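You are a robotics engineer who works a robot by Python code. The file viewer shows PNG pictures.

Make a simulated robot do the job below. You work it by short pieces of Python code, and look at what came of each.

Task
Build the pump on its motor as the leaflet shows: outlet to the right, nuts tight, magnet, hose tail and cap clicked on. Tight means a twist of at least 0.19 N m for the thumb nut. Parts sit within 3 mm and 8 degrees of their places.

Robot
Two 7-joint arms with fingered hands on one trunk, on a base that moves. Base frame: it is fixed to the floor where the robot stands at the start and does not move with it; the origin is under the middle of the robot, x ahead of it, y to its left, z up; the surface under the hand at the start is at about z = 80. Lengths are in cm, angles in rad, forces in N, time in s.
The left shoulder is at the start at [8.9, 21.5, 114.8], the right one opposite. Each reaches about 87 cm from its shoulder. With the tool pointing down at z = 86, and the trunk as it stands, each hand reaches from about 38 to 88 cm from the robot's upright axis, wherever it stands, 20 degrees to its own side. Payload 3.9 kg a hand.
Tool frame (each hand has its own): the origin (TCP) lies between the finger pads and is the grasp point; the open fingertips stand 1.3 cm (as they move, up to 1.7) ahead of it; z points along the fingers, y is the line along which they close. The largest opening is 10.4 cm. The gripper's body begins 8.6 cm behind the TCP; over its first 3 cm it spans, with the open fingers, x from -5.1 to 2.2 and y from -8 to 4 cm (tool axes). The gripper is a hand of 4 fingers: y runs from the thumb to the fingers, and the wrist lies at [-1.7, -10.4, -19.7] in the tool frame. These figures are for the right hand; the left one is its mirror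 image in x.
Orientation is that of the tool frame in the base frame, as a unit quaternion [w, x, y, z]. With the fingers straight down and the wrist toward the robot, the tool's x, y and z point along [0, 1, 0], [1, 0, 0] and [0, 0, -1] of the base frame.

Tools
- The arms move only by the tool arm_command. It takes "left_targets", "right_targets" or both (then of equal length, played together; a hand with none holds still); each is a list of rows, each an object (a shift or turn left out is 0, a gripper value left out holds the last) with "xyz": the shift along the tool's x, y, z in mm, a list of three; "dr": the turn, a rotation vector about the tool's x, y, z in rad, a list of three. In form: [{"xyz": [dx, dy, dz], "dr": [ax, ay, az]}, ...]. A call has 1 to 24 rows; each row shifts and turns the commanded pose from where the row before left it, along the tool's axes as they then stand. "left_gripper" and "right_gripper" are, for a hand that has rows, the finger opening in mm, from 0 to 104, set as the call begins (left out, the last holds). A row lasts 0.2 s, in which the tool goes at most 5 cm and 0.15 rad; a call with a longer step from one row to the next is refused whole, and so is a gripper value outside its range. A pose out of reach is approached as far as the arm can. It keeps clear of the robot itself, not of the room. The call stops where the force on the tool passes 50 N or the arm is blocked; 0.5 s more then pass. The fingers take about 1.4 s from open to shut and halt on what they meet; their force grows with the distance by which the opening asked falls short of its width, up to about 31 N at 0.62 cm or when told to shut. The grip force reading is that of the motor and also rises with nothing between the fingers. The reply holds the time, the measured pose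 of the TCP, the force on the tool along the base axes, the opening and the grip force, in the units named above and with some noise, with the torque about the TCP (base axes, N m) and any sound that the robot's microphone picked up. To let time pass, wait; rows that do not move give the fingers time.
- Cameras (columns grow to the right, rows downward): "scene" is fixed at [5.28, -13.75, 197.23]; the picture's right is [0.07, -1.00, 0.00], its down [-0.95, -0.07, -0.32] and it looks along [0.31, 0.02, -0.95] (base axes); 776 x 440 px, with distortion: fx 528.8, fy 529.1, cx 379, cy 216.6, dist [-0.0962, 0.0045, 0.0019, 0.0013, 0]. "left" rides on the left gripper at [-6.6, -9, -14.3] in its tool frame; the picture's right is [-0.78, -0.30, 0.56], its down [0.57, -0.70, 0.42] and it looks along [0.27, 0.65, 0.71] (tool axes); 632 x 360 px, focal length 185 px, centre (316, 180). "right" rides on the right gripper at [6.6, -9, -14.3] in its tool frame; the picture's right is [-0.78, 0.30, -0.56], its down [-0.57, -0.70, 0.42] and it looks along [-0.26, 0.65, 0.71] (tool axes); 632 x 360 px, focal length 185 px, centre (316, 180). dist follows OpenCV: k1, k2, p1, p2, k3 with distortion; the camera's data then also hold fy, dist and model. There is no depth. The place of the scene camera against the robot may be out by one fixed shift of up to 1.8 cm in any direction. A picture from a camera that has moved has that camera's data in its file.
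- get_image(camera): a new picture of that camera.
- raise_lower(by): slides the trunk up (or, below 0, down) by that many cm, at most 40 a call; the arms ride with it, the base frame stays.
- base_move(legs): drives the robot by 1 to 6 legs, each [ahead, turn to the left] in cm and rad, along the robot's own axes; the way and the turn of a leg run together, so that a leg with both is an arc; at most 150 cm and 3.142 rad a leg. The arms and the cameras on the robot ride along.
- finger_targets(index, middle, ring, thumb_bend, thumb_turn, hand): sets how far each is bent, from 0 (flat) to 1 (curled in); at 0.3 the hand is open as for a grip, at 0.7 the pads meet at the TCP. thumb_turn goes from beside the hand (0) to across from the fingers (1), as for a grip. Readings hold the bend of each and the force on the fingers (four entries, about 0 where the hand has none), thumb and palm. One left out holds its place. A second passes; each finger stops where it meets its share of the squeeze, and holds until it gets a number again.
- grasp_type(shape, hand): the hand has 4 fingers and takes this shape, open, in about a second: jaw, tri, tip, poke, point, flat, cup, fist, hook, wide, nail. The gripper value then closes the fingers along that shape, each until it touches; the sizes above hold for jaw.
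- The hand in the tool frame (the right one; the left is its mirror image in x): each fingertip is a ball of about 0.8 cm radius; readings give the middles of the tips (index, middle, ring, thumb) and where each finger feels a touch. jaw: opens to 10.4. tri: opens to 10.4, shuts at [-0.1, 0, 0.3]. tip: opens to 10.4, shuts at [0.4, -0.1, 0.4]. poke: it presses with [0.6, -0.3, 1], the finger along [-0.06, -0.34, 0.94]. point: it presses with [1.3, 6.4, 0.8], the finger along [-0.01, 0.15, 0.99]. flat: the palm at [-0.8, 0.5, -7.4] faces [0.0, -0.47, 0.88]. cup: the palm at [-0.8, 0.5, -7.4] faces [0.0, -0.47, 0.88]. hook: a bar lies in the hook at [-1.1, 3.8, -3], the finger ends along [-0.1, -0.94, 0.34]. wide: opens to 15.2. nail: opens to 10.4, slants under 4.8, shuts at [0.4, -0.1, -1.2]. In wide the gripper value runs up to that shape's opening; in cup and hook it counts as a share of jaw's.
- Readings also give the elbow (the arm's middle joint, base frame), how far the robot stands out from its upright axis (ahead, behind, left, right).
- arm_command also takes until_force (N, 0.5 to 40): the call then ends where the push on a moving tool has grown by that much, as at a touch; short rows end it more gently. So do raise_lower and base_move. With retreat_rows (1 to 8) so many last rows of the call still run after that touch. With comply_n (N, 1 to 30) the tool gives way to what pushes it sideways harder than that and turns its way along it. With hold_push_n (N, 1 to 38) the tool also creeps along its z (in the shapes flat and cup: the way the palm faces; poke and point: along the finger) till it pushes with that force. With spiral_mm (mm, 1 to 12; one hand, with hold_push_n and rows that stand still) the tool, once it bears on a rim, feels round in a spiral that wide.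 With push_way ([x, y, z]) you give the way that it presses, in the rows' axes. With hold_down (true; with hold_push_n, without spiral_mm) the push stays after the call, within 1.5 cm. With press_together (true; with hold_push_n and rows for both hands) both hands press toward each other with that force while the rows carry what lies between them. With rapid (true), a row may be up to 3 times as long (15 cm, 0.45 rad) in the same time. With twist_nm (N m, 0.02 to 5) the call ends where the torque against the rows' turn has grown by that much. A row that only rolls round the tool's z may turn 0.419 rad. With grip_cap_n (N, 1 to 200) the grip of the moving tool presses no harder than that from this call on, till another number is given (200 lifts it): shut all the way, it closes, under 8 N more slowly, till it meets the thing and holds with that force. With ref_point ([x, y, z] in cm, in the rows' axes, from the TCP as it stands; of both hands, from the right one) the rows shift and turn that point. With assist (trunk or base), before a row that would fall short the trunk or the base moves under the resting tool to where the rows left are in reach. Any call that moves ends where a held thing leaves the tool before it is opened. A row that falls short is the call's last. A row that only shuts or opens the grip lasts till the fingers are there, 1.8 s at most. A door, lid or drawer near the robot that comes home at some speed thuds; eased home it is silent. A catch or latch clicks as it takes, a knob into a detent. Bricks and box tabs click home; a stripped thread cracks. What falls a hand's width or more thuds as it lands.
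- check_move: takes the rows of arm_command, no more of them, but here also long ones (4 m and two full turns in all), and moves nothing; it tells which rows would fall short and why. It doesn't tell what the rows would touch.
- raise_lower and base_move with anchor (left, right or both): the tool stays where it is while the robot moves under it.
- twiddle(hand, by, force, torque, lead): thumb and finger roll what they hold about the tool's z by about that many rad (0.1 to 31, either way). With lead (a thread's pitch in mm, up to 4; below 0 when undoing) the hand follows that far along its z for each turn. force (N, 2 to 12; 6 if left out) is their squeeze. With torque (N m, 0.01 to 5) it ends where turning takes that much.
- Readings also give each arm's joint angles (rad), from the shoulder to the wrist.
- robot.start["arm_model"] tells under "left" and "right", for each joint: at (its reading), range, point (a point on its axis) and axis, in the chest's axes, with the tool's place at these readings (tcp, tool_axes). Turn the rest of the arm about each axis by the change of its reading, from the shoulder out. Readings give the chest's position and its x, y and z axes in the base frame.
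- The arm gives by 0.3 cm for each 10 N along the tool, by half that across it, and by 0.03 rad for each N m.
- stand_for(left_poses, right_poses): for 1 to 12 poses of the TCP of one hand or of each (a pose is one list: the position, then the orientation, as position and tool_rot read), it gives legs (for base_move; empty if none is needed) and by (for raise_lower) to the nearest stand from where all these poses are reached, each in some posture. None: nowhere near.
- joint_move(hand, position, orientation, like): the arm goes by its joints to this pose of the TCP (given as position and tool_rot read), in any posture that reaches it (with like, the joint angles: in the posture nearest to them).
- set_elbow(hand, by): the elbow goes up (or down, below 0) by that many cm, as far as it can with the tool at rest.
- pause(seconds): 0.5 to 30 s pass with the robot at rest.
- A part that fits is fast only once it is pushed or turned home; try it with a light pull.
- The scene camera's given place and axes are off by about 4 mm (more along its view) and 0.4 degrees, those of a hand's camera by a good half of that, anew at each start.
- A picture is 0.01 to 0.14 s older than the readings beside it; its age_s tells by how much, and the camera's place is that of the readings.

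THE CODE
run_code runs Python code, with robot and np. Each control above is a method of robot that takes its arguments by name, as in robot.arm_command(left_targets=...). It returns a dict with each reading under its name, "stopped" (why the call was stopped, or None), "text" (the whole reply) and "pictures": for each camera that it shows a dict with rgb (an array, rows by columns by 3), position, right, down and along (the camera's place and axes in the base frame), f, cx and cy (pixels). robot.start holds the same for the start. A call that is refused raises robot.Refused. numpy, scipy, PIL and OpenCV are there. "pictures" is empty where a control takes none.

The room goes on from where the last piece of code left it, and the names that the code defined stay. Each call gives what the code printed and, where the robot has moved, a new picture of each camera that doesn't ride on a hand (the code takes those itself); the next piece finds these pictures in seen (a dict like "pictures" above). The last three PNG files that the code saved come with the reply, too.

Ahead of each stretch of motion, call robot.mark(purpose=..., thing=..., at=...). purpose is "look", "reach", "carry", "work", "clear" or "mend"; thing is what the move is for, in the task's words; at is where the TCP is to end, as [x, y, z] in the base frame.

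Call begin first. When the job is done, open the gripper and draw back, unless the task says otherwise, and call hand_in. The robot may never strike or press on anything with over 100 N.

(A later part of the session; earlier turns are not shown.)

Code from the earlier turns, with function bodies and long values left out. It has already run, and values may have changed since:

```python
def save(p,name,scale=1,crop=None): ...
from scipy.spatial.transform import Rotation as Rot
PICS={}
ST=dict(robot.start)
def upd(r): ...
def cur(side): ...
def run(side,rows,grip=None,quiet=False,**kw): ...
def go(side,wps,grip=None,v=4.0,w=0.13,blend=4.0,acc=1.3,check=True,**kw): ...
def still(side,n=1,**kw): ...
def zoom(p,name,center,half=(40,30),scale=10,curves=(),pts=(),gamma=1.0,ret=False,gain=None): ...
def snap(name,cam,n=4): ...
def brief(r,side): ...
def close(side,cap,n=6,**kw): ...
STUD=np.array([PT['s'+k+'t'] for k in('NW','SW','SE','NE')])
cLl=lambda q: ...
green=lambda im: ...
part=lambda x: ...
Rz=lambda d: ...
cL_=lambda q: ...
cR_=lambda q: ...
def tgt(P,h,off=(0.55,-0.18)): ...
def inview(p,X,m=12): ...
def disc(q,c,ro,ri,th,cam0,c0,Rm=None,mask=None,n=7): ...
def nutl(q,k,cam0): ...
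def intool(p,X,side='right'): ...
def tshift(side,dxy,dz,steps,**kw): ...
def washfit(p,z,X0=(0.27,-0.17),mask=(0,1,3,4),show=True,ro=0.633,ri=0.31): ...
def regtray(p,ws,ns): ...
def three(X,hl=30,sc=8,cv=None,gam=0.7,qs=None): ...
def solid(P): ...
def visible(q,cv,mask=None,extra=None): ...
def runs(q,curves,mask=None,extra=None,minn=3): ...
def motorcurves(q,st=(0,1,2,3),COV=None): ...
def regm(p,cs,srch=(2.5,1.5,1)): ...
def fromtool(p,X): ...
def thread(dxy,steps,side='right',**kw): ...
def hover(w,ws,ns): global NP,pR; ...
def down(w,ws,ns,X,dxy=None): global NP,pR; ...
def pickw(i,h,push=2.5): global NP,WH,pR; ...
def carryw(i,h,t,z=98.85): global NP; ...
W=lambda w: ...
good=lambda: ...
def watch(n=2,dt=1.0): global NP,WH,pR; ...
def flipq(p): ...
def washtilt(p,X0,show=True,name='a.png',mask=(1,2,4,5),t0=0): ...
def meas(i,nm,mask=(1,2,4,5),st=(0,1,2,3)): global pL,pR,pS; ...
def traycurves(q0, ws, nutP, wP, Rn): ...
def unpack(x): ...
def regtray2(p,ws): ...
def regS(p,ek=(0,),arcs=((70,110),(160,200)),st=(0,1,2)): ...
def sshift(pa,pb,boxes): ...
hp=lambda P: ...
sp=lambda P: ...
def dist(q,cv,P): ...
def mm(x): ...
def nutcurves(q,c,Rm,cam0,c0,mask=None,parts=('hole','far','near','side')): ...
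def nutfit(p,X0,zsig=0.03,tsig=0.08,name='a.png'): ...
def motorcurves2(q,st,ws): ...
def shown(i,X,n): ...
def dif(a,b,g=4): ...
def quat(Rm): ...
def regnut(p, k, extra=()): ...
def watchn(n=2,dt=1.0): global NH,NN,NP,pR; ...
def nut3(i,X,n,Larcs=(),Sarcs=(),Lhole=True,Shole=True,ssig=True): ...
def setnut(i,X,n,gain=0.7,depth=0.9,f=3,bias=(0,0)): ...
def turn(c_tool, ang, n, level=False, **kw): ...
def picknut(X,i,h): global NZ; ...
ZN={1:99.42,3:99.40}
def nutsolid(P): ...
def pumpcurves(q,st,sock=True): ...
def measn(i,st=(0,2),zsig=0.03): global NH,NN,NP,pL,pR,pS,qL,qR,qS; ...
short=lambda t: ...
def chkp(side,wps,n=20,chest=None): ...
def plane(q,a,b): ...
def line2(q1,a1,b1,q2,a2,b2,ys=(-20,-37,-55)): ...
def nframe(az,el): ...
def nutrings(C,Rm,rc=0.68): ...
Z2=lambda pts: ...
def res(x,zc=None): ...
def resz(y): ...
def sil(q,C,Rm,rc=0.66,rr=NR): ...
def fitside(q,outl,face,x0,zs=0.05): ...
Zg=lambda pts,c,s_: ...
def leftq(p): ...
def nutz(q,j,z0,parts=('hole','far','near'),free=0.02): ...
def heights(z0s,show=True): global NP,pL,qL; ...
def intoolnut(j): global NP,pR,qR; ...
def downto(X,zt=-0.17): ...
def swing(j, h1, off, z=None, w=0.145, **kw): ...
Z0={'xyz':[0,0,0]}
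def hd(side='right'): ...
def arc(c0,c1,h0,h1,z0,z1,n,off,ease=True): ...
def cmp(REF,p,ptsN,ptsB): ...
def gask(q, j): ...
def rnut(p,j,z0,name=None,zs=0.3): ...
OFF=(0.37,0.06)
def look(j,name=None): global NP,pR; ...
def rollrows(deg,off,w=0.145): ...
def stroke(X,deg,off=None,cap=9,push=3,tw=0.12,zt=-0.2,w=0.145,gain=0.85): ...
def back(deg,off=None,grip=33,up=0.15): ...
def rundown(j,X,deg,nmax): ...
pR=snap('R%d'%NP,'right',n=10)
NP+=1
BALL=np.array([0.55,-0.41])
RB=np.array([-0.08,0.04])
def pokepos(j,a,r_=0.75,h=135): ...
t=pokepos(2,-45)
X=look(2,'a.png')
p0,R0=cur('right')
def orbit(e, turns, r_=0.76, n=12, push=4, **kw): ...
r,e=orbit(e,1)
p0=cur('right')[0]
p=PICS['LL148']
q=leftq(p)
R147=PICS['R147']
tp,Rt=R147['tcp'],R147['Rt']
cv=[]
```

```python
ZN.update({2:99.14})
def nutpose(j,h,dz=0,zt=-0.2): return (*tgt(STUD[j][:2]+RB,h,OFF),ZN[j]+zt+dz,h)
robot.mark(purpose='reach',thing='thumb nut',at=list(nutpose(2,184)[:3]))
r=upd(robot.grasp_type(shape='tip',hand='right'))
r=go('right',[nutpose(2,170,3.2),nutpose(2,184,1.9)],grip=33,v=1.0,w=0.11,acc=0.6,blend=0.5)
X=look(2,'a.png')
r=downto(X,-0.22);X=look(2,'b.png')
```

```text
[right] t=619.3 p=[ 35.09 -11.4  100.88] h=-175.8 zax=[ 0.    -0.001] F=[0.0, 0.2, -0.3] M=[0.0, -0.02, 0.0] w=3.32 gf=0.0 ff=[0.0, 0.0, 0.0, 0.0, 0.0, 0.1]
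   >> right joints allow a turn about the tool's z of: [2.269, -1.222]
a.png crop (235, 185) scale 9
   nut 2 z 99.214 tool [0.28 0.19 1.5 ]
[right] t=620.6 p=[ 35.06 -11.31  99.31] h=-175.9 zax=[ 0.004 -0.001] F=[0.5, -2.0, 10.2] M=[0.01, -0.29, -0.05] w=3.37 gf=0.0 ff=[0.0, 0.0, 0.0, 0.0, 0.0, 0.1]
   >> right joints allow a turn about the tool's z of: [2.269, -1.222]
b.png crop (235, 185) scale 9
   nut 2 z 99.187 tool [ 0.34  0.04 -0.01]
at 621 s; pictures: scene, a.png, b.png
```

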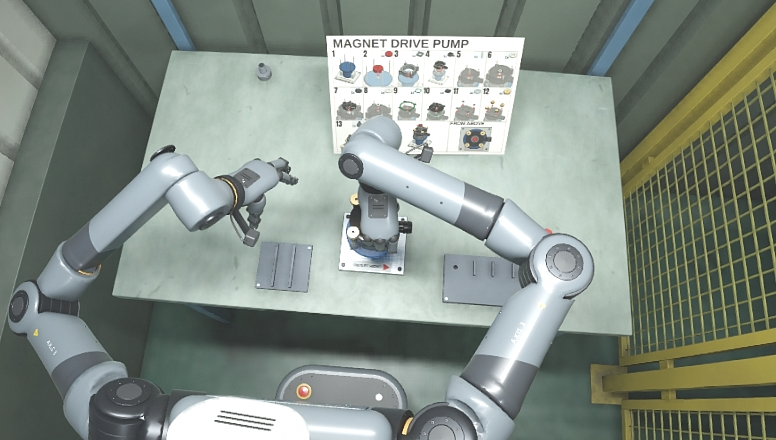

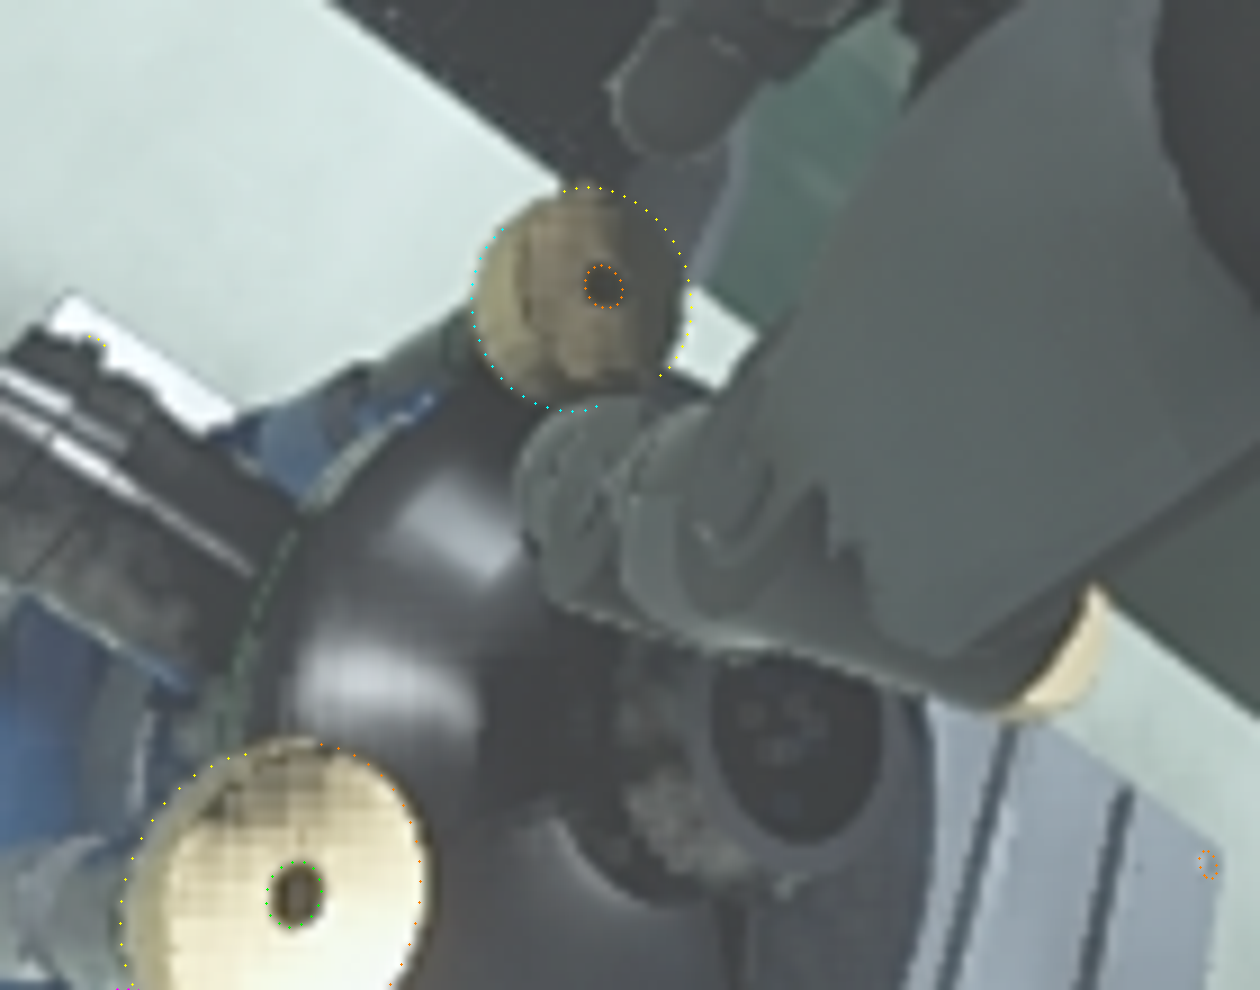

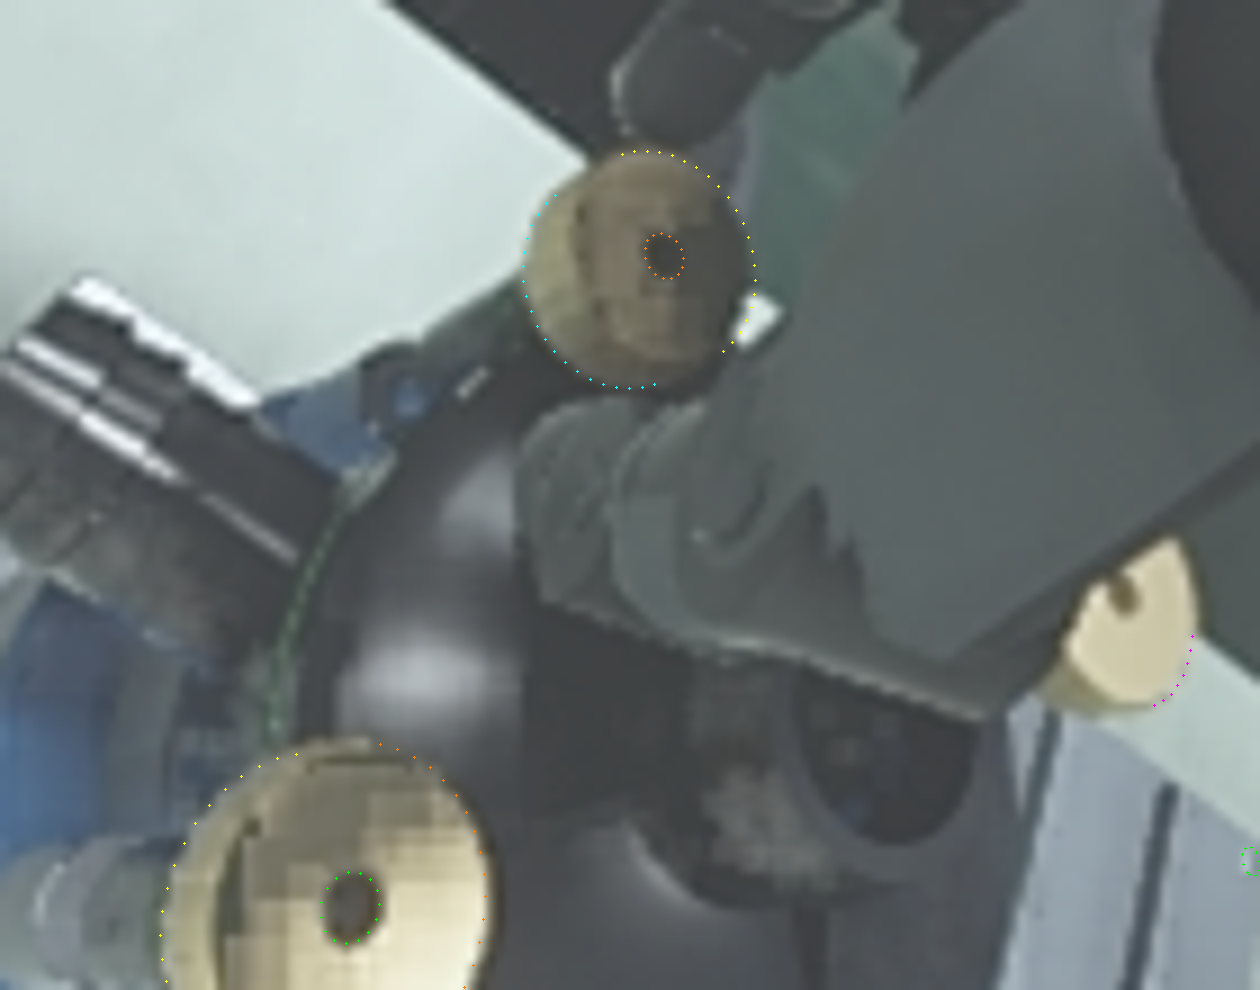

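```python
PHI={2:45,0:225,1:-45,3:135}
def sector(j,z=None):
    z=ZN[j] if z is None else z
    rr=3.02+(99.26-(z-0.05))/0.48;th=np.degrees(np.arccos(np.clip((4.87**2+2.5**2-rr**2)/(2*4.87*2.5),-1,1)));th=max(th,34)
    return (PHI[j]+th-11,PHI[j]+172-th) if j in(1,2) else (PHI[j]-188+th,PHI[j]-11-th)
for z in(99.4,99.25,99.14,99.05,98.95):print(z,np.round(sector(2,z)))
ZN[2]=99.14
rows=[{'xyz':[0,0,-3.5]}]+rollrows(9,OFF)
r=run('right',rows);X=look(2,'a.png')
```

```text
99.4 [ 68 183]
99.25 [ 68. 183.]
99.14 [ 74. 177.]
99.05 [ 79. 172.]
98.95 [ 84. 167.]
[right] t=621.8 p=[ 35.12 -11.46  99.4 ] h=175.2 zax=[ 0.001 -0.004] F=[-0.9, -1.2, 0.1] M=[-0.04, 0.0, 0.0] w=3.35 gf=0.1 ff=[0.0, 0.0, 0.1, 0.1, 0.0, 0.1]
   >> right joints allow a turn about the tool's z of: [2.269, -1.396]
a.png crop (235, 185) scale 9
   nut 2 z 99.175 tool [0.28 0.05 0.13]
at 622 s; pictures: scene, a.png
```

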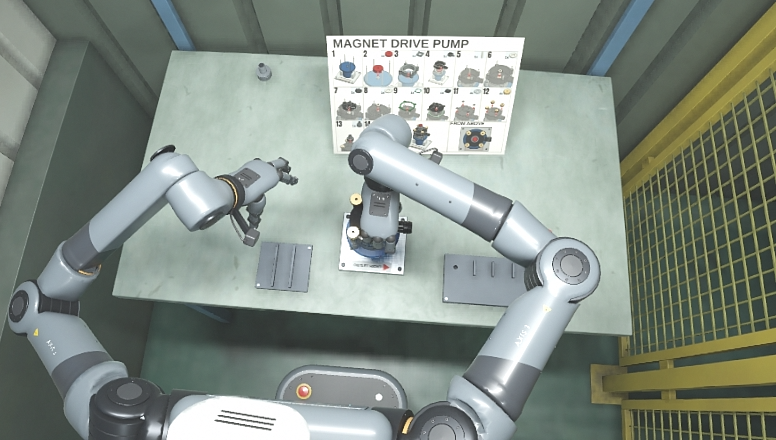

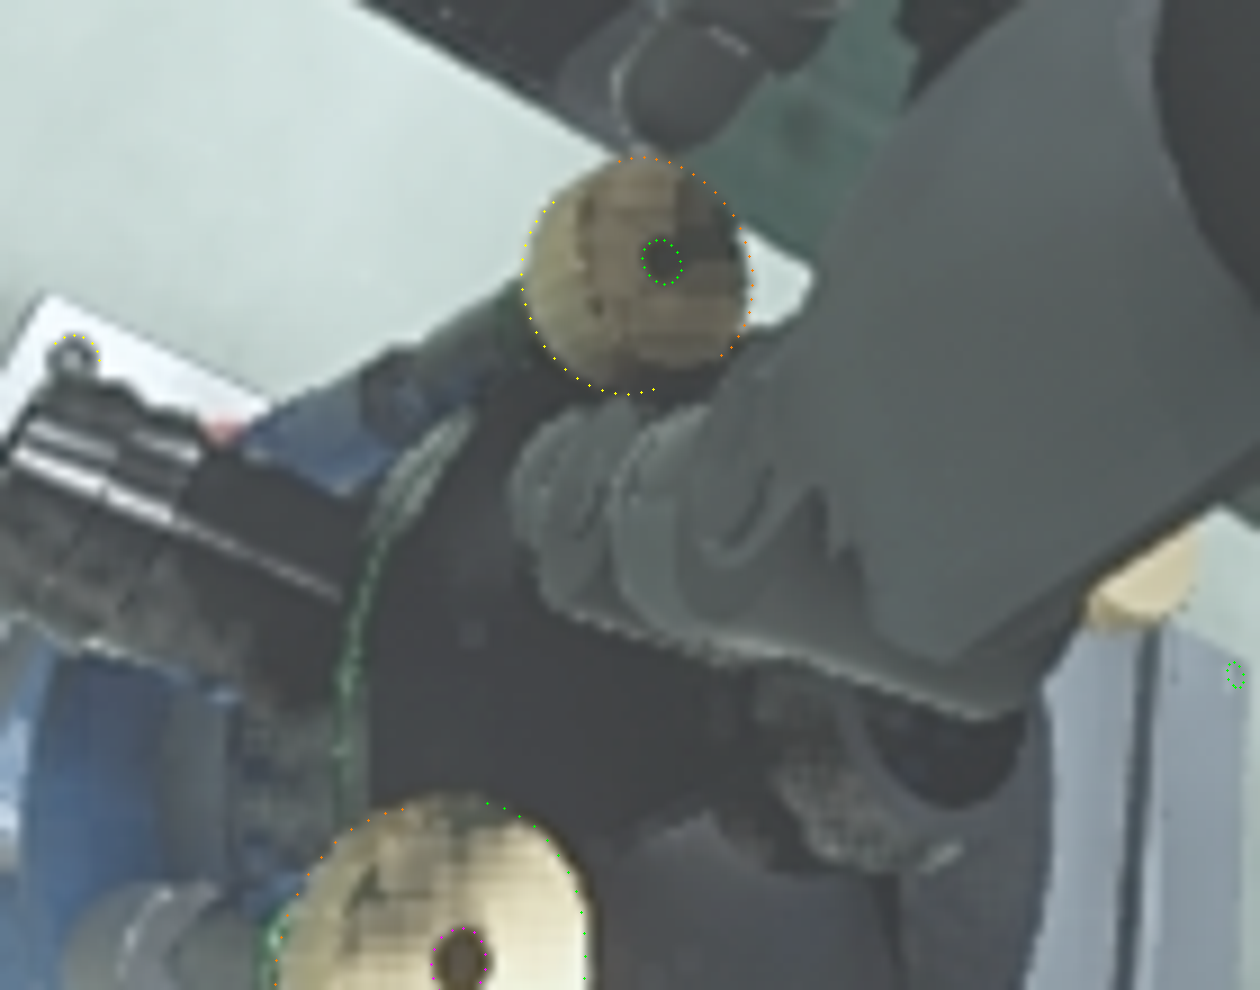

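```python
def spread(rows,dw,R0):
    # add a base-frame shift dw (cm) evenly over the rows
    Rm=R0.copy();n=len(rows)
    for r_ in rows:
        r_['xyz']=[float(a+b) for a,b in zip(r_['xyz'],Rm.T@np.array(dw)*10/n)];Rm=Rm@Rot.from_rotvec(r_['dr']).as_matrix()
    return rows
def headj(j):
    m=np.mean(sector(j));return m+(hd()-m+180)%360-180
ZT=-0.07;TURNS={0:0,1:0,2:0,3:0}
def cycle(j,X,cap=10,tw=0.11,push=None,w=0.148):
    R0=cur('right')[1];d=np.array([X[0]-OFF[0],X[1]-OFF[1],X[2]-ZT]);dw=R0@d;t0=ST['clock']
    if np.abs(d).max()>0.17:
        run('right',[{'xyz':[float(v*8) for v in d]}],quiet=True);dw=dw*0.2
    lo,hi=sector(j,ZN[j]-0.03);h0=headj(j);deg=h0-lo
    rows=spread(rollrows(deg,OFF,w),dw*0.6+[0,0,-0.1*deg/360],R0)
    kw=dict(hold_push_n=push) if push else {}
    r=run('right',[Z0]+rows,grip=0,grip_cap_n=cap,twist_nm=tw,quiet=True,**kw);h1=headj(j);TURNS[j]+=(h0-h1)/360
    print('stroke %.0f->%.0f t=%.1f'%(h0,h1,ST['clock']-t0),'F',ST['right_wrist_force'],'Mz',ST['right_moment'][2],'ff',np.array(ST['right_finger forces'])[[0,4]],'turns %.2f'%TURNS[j],r['stopped'] or '',r.get('heard',''))
    if r['stopped']:return r,None
    t0=ST['clock'];hi=sector(j,ZN[j]-0.06)[1]
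    rows=spread(rollrows(h1-hi,OFF,w),[0,0,0.15 if push else 0],cur('right')[1])
    r=run('right',[Z0]+rows,grip=32,quiet=True);t1=ST['clock']
    if r['stopped']:brief(r,'right');return r,None
    X=look(j);print('   back t=%.1f'%(t1-t0),'F',ST['right_wrist_force'],'h %.0f'%headj(j))
    return r,X
def rundown(j,X,nmax,**kw):
    for k in range(nmax):
        r,X=cycle(j,X,**kw)
        if X is None:return r,X
        if abs(X[0]-OFF[0])>0.5 or abs(X[1]-OFF[1])>0.5 or abs(X[2]-ZT)>0.4 or ST['right_wrist_force'][2]>4: print('off');return r,X
    return r,X
robot.mark(purpose='work',thing='thumb nut (run down and tighten)',at=list(nutpose(2,100,-0.1)[:3]))
r,X=rundown(2,X,5)
if X is not None: X=look(2,'a.png')
```

```text
stroke 175->74 t=4.7 F [0.9, -3.6, 0.5] Mz 0.02 ff [7.1 9.8] turns 0.28  
   nut 2 z 99.161 tool [0.4  0.04 0.02]
   back t=4.1 F [-0.5, -0.4, 0.5] h 176
stroke 176->75 t=4.0 F [2.7, -1.7, -1.2] Mz 0.05 ff [ 8.6 10.3] turns 0.56  
   nut 2 z 99.134 tool [ 0.28  0.   -0.06]
   back t=4.1 F [-0.4, 0.0, 0.9] h 175
stroke 175->76 t=3.8 F [2.0, -1.1, -0.1] Mz 0.03 ff [7.8 8.7] turns 0.84  
   nut 2 z 98.978 tool [ 0.21 -0.06 -0.04]
   back t=4.0 F [1.0, -0.5, -0.1] h 173
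stroke 173->84 t=3.6 F [-1.2, -0.5, 0.0] Mz 0.05 ff [8.4 8.6] turns 1.09  
   nut 2 z 99.084 tool [ 0.39  0.05 -0.01]
   back t=3.7 F [-0.1, 0.2, 0.1] h 166
stroke 166->79 t=3.4 F [2.0, -0.5, 1.4] Mz 0.09 ff [ 9.4 10.9] turns 1.33  
   nut 2 z 99.095 tool [ 0.27 -0.02 -0.11]
   back t=3.9 F [0.0, 0.4, -0.4] h 171
a.png crop (235, 185) scale 9
   nut 2 z 99.080 tool [ 0.27 -0.02 -0.11]
at 666 s; pictures: scene, a.png
```

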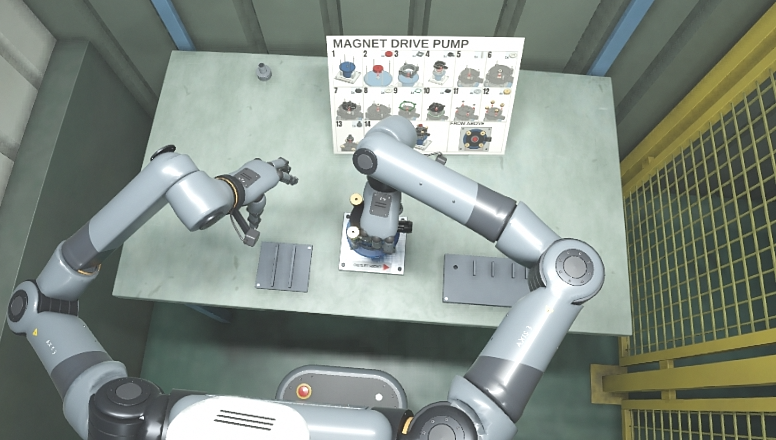

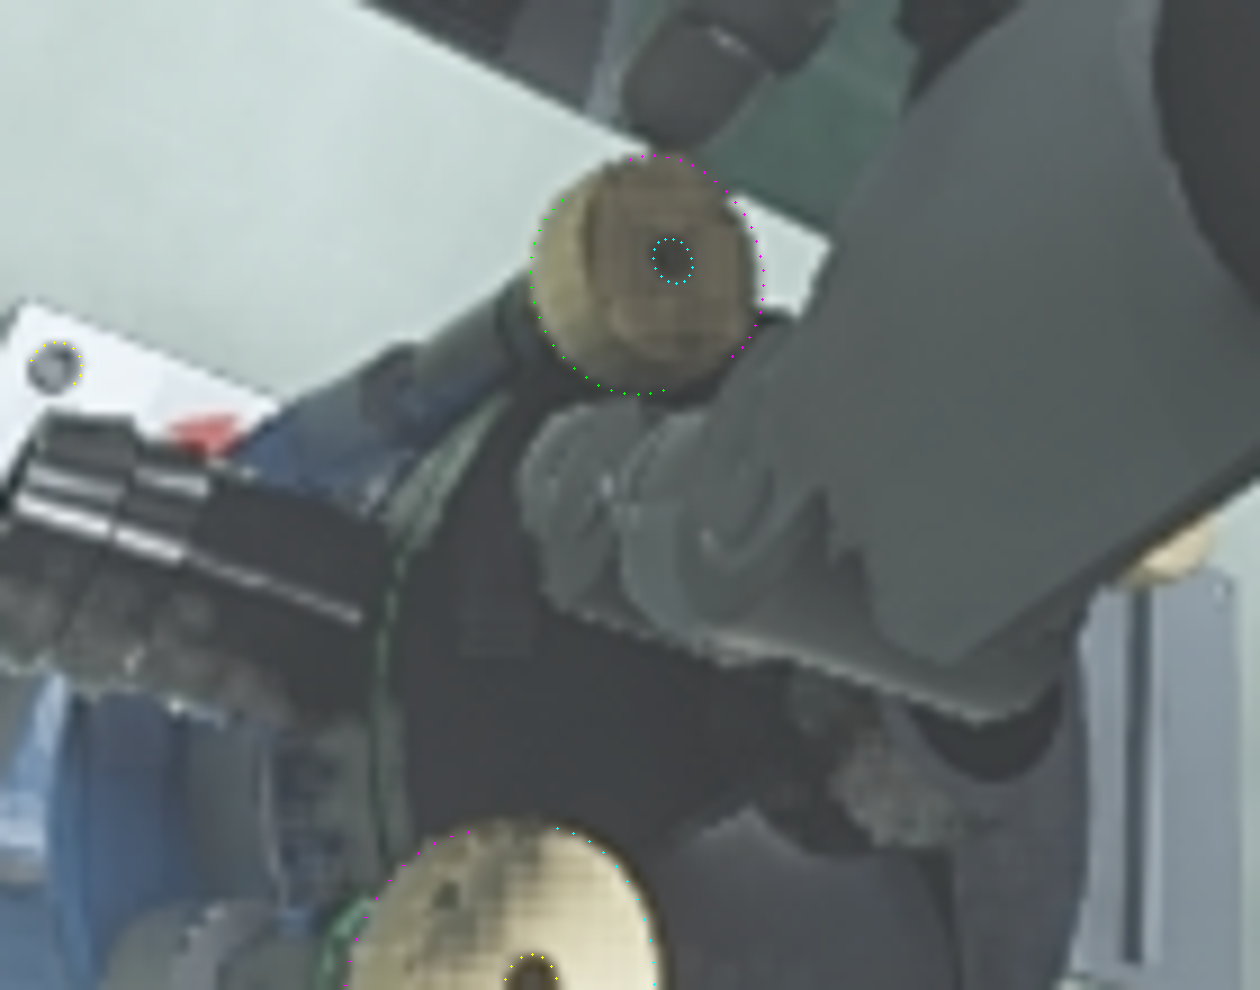

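```python
LASTT={0:0,1:0,2:TURNS[2],3:0}
def look(j,name=None,g=0.35):
    global pR,NP
    zp=ZN[j]-0.09*(TURNS[j]-LASTT[j]);LASTT[j]=TURNS[j]
    pR=snap('R%d'%NP,'right',n=6);NP+=1;z,X=rnut(pR,j,zp,name,zs=0.08);ZN[j]=zp+g*np.clip(z-zp,-0.08,0.08);print('   nut',j,'z %.3f (%.3f)'%(z,ZN[j]),'tool',X.round(2))
    PICS.pop('R%d'%(NP-2),None) if NP>175 else None
    return X
ZN[2]=99.07
r,X=rundown(2,X,5)
print(r['text'][-300:])
```

```text
stroke 171->94 t=13.3 F [0.3, 0.2, 0.4] Mz 0.1 ff [9.6 9.7] turns 1.54 stopped in row 12 (right hand): the torque grew by the amount asked; the commanded pose is now the measured one 
ading: [-10.14, -0.23, 0.0]
stands out: [56.8, 23.5, 52.9, 53.7]
chest position: [-9.85, -0.05, 122.76]
chest axes: [[1.0, 0.0002, -0.0005], [-0.0002, 1.0, -0.0001], [0.0005, 0.0001, 1.0]]
stopped in row 12 (right hand): the torque grew by the amount asked; the commanded pose is now the measured one
at 674 s; pictures: scene
```

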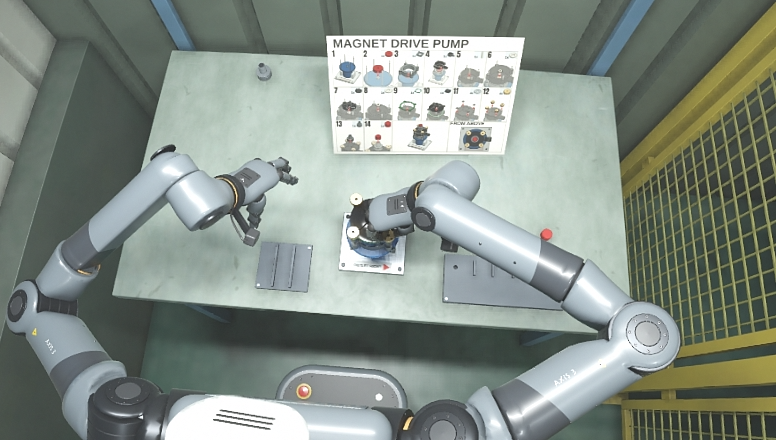

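```python
def regrip(j,hi=None):
    hi=sector(j,ZN[j]-0.05)[1] if hi is None else hi
    r=run('right',[Z0]+rollrows(headj(j)-hi,OFF),grip=32,quiet=True);return look(j)
def tighten(j,X,cap=20,tw=0.25,w=0.07):
    R0=cur('right')[1];d=np.array([X[0]-OFF[0],X[1]-OFF[1],X[2]-(ZT-0.05)])
    if np.abs(d).max()>0.1: run('right',[{'xyz':[float(v*8.5) for v in d]}],quiet=True)
    r=close('right',cap)
    lo,hi=sector(j,ZN[j]-0.03);h0=headj(j);deg=min(h0-lo,np.degrees(w*22.5))
    r=run('right',spread(rollrows(deg,OFF,w),[0,0,-0.02],R0),twist_nm=tw);h1=headj(j);TURNS[j]+=(h0-h1)/360
    print('tighten %.0f->%.0f'%(h0,h1),ST['right_fingertips'][0],ST['right_fingertips'][3]);return r
X=regrip(2);r=tighten(2,X)
```

```text
nut 2 z 99.080 (99.061) tool [ 0.3   0.08 -0.06]
[right] t=683.2 p=[ 35.06 -11.53  98.98] h=170.5 zax=[-0.002 -0.001] F=[-0.71, -0.98, 0.74] M=[-0.03, 0.01, -0.05] w=1.33 gf=20.4 ff=[18.9, 0.1, 0.1, 0.0, 16.6, 0.1]
   touch [[0.66, 1.1, 0.35], None, None, [-0.31, -0.99, 0.19]]
   >> right joints allow a turn about the tool's z of: [2.094, -1.571]
   tips [[0.77, 1.18, 0.32], [-1.03, -0.34, -5.21], [-2.97, -0.76, -6.02], [-0.46, -1.22, 0.23]]
[right] t=690.5 p=[ 35.46 -11.72  99.  ] h=91.2 zax=[-0.004 -0.   ] F=[-2.5, -0.2, 1.4] M=[0.05, 0.01, 0.17] w=1.11 gf=20.4 ff=[27.4, 0.1, 0.1, 0.0, 21.7, 0.1]
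   touch [[0.66, 1.04, 0.34], None, None, [-0.43, -1.09, 0.21]]
   >> right joints allow a turn about the tool's z of: [0.873, -2.967] | stopped in row 22 (right hand): the torque grew by the amount asked; the commanded pose is now the measured one
tighten 170->91 [0.7, 1.1, 0.26] [-0.5, -1.27, 0.22]
at 691 s; pictures: scene
```

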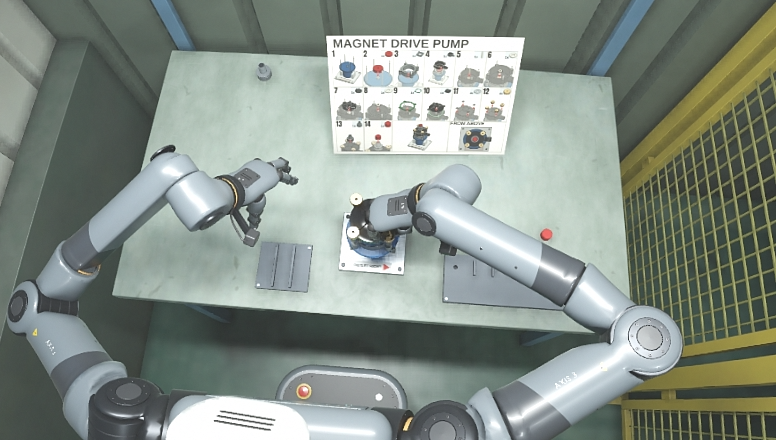

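```python
def tighten(j,X,cap=21,target=0.27,w=0.06,maxdeg=75):
    R0=cur('right')[1];d=np.array([X[0]-OFF[0],X[1]-OFF[1],X[2]-(ZT-0.05)])
    if np.abs(d).max()>0.1: run('right',[{'xyz':[float(v*8.5) for v in d]}],quiet=True)
    r=still('right',1,grip=0,grip_cap_n=cap,quiet=True);ms=[]
    for i in range(5):
        if ST['right_finger_force']>0.8*cap:break
        r=still('right',1,quiet=True)
    m0=ST['right_moment'][2];print('gripped',ST['right_finger_force'],'Mz0',m0,ST.get('right_touch'))
    lo,hi=sector(j,ZN[j]-0.03);h0=headj(j);deg=min(h0-lo,np.degrees(w*22.5),maxdeg)
    r=run('right',spread(rollrows(deg,OFF,w),[0,0,-0.02],R0),twist_nm=float(target-np.clip(m0,-0.05,0.02)));h1=headj(j);TURNS[j]+=(h0-h1)/360
    print('tighten %.0f->%.0f'%(h0,h1),ST['right_fingertips'][0],ST['right_fingertips'][3]);return r
X=regrip(2,160);r=tighten(2,X)
```

```text
nut 2 z 99.049 (99.044) tool [ 0.34  0.05 -0.19]
gripped 21.0 Mz0 -0.06 [[0.67, 1.04, 0.43], None, None, [-0.09, -1.23, 0.19]]
[right] t=707.8 p=[ 35.9  -11.62  98.95] h=85.2 zax=[0.003 0.003] F=[8.6, 1.1, -0.1] M=[0.02, -0.02, 0.24] w=1.57 gf=20.7 ff=[19.7, 0.0, 0.0, 0.0, 24.3, 0.1]
   touch [[0.69, 0.89, 0.42], None, None, [0.1, -1.31, 0.13]]
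   >> right joints allow a turn about the tool's z of: [0.698, -2.967]
tighten 159->85 [0.73, 1.38, 0.41] [-0.32, -1.55, 0.17]
at 708 s; pictures: scene
```

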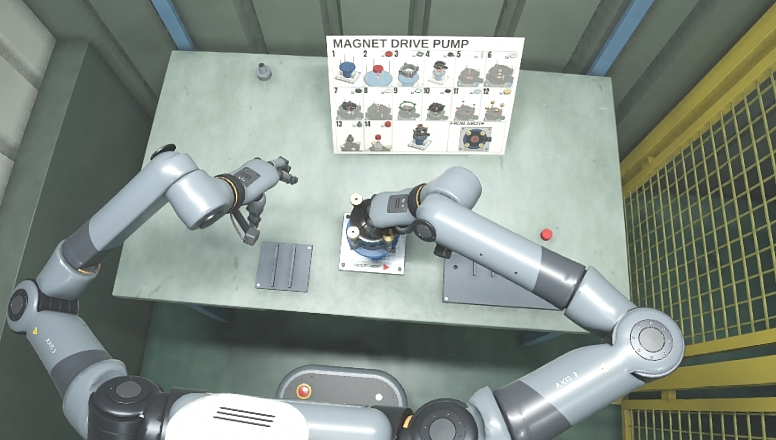

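```python
for i in range(2):
    r=upd(robot.pause(seconds=0.5));print(ST['right_moment'],ST['right_mean force'],ST['right_finger forces'],ST['right_touch'])
pR=snap('R%d'%NP,'right',n=10);NP+=1
zoom(pR,'a.png',(305,220),half=(40,35),scale=12,gamma=0.7)
```

```text
[0.04, 0.0, 0.24] [9.31, 1.33, -0.12] [20.3, 0.0, 0.0, 0.1, 24.5, 0.1] [[0.68, 0.9, 0.37], None, None, [0.12, -1.28, 0.19]]
[0.04, -0.02, 0.22] [8.92, 1.43, -0.1] [20.2, 0.0, 0.0, 0.0, 24.7, 0.1] [[0.68, 1.02, 0.43], None, None, [0.06, -1.27, 0.22]]
a.png crop (265, 185) scale 12
at 709 s; pictures: scene, a.png
```

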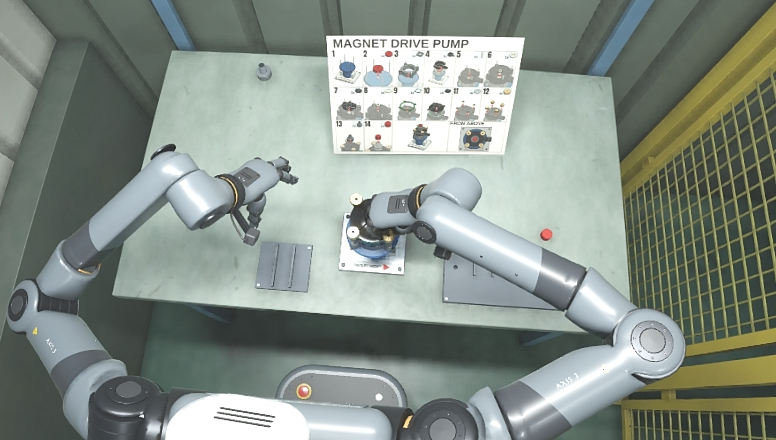

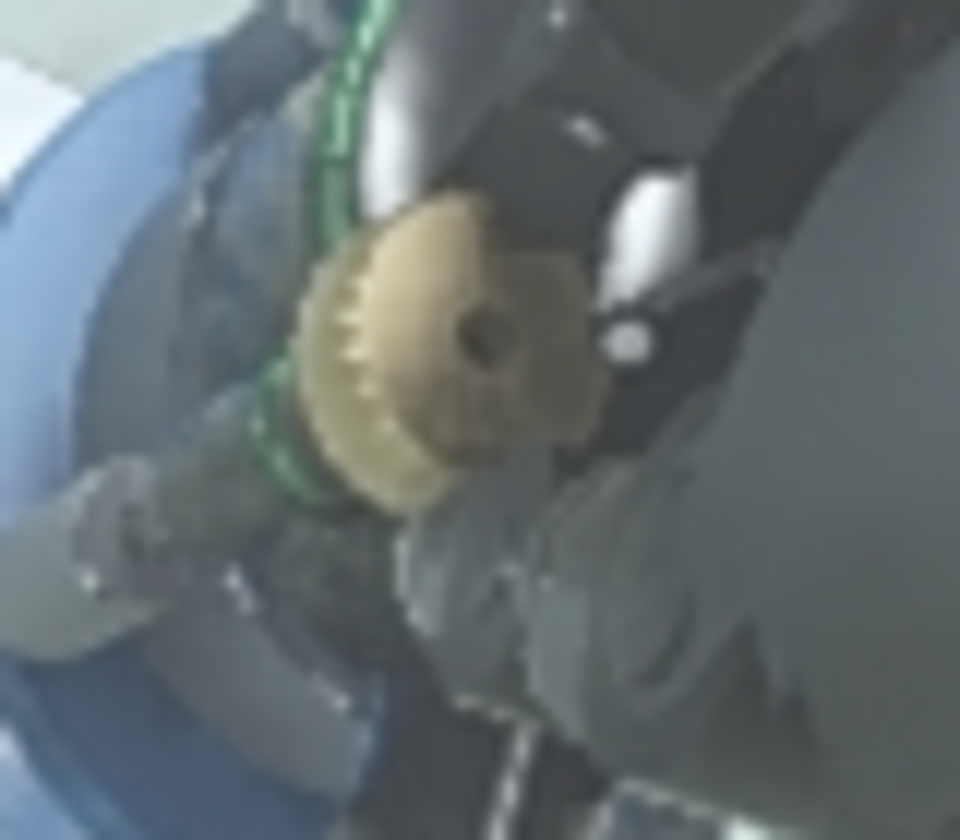

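```python
ZN.update({0:99.40,2:99.0});print(sector(0))
print(chkp('right',[nutpose(2,90,3.8),nutpose(0,178,3.4),nutpose(0,178,0),nutpose(0,125,0),nutpose(0,70,0)]))
robot.mark(purpose='reach',thing='thumb nut (far left)',at=list(nutpose(0,178)[:3]))
r=still('right',1,grip=33,quiet=True);p0=cur('right')[0]
r=go('right',[(p0[0],p0[1],103.0,92),nutpose(0,170,3.8),nutpose(0,178,1.9)],v=2.0,w=0.14,acc=0.8,blend=1.0)
X=look(0,'a.png');hs=heights({1:99.37,2:99.0,3:99.38})
```

```text
(71, 180)
OK
[right] t=714.5 p=[ 41.82  -4.65 101.02] h=177.7 zax=[-0.011 -0.006] F=[-0.4, 0.2, 0.4] M=[0.05, -0.01, 0.0] w=3.34 gf=0.1 ff=[0.0, 0.0, 0.0, 0.0, 0.0, 0.0]
   >> right joints allow a turn about the tool's z of: [4.538, -1.222]
a.png crop (235, 185) scale 9
   nut 0 z 99.368 (99.389) tool [ 0.12 -0.2   1.48]
1 [ 0.002  0.007 99.357]
2 [-0.008 -0.004 99.047]
3 [ 0.009  0.005 99.387]
b.png crop (370, 53) scale 10
at 715 s; pictures: scene, a.png, b.png
```

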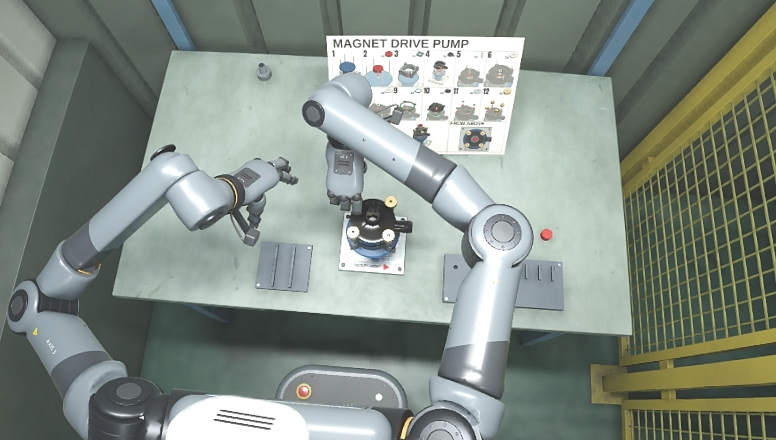

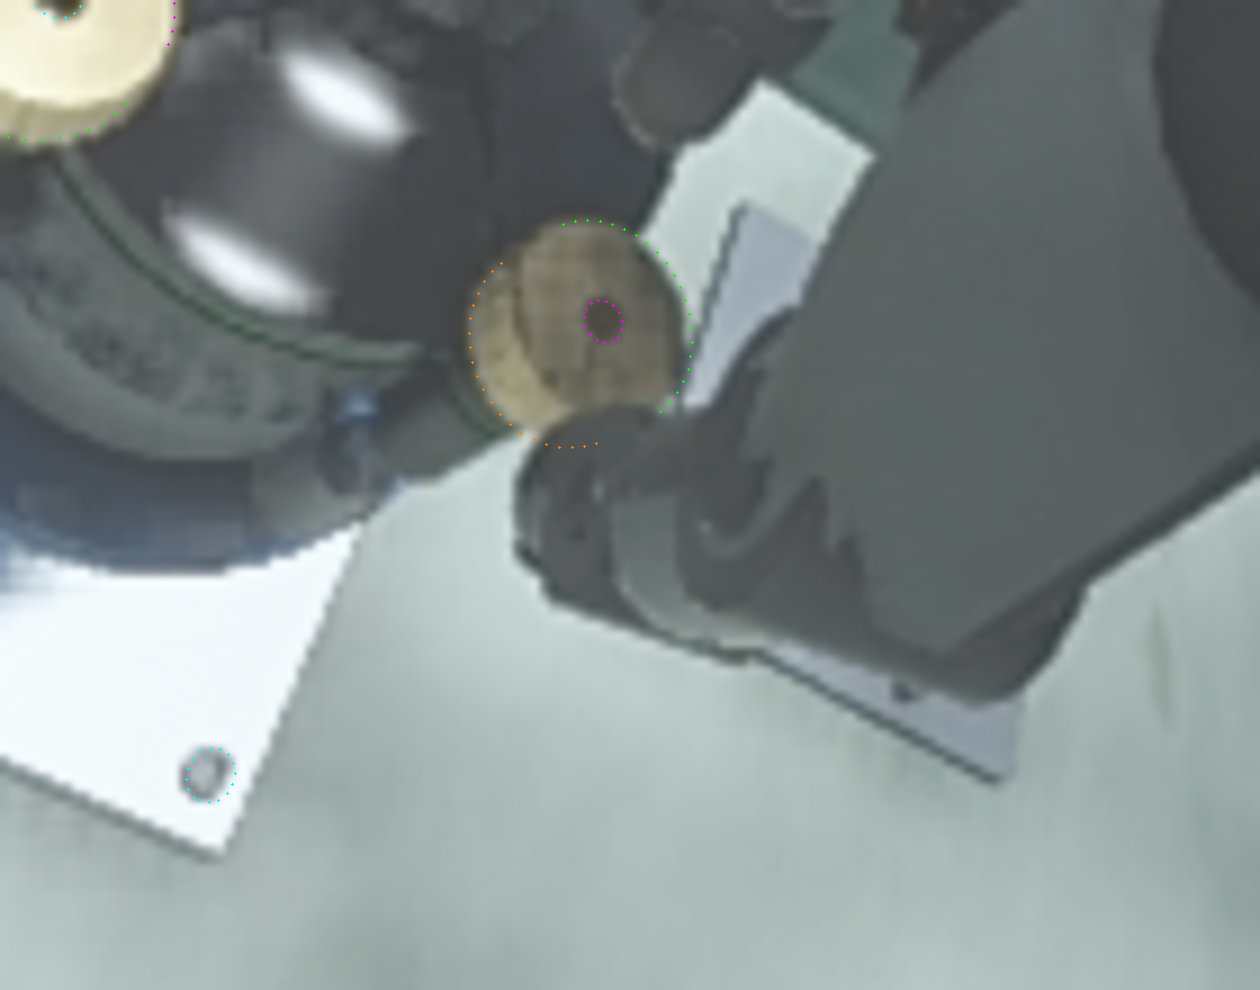

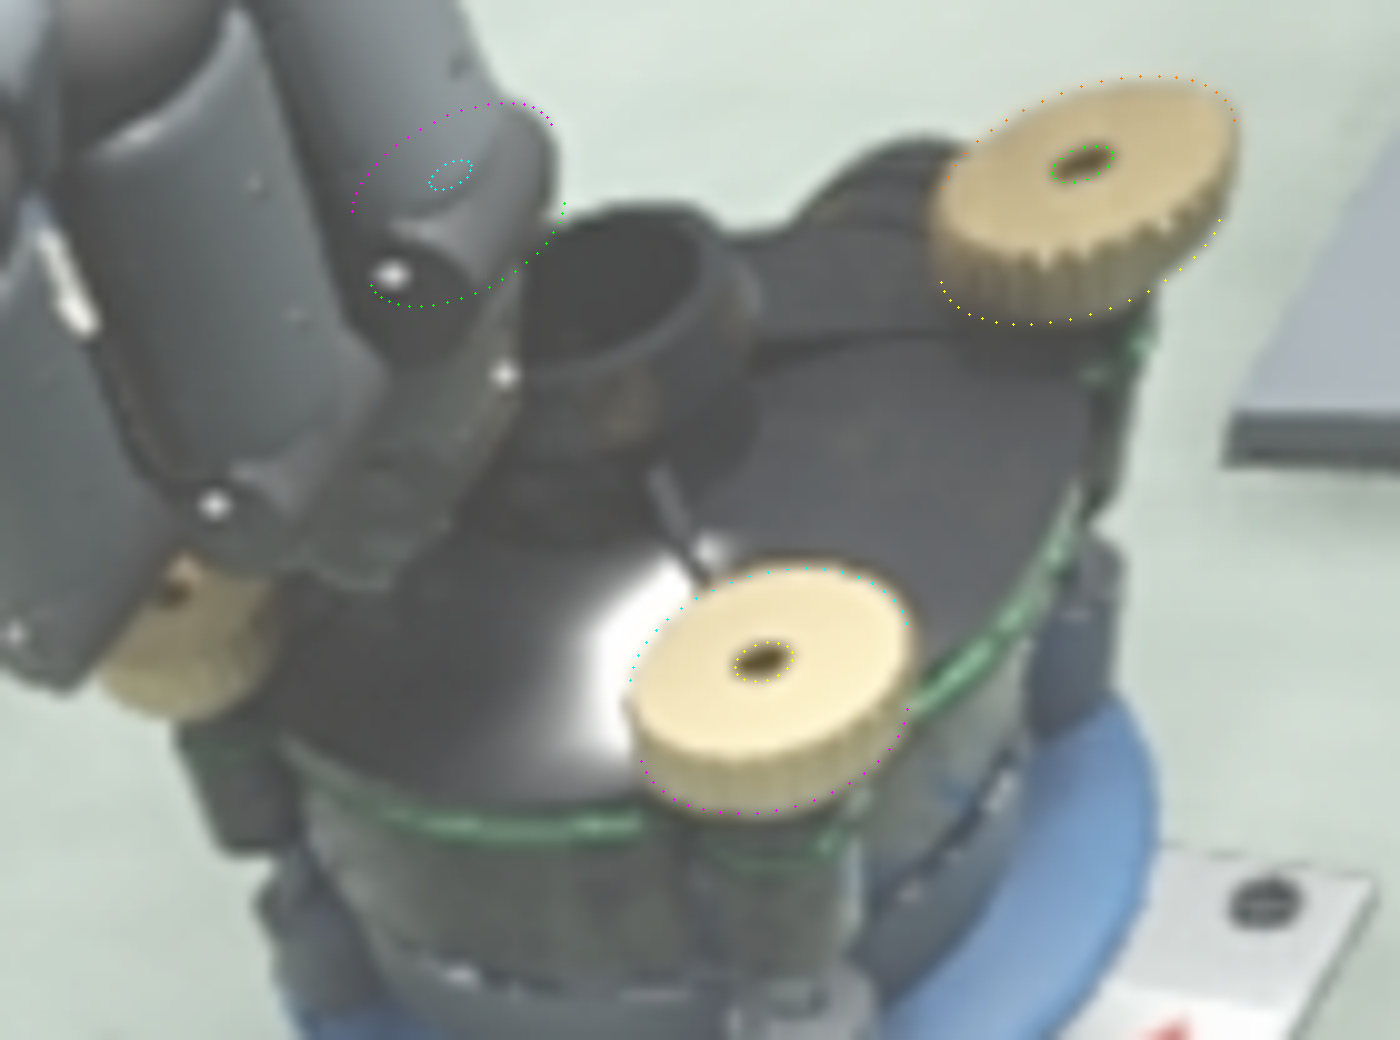

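```python
Ls=[k for k in PICS if k.startswith('LL')][-8:];print(Ls)
pA=PICS[Ls[-2]];pB=snap('LL%d'%NP,'left',n=16);NP+=1
qA=leftq(pA);qB=leftq(pB);print(qA['cx'],qA['cy'],qB['cx'],qB['cy'])
a=zoom(qA,'',(445,125),half=(58,42),scale=12,gamma=0.6,ret=True);b=zoom(qB,'',(445,125),half=(58,42),scale=12,gamma=0.6,ret=True)
save(a,'a.png');save(b,'b.png')
pS=snap('SS%d'%NP,'scene',n=16);NP+=1
save(np.hstack([zoom(p,'',(375,228),half=(44,42),scale=8,gamma=0.7,ret=True) for p in(PICS['S_clear'],pS)]),'c.png')
```

```text
['LL149', 'LL152', 'LL153', 'LL169', 'LL171', 'LL172', 'LL173', 'LL187']
315.81990371541923 180.51196467109236 316.11854378180567 180.69347432488155
crop (387, 83) scale 12
crop (387, 83) scale 12
crop (331, 186) scale 8
crop (331, 186) scale 8
at 715 s; pictures: a.png, b.png, c.png
```

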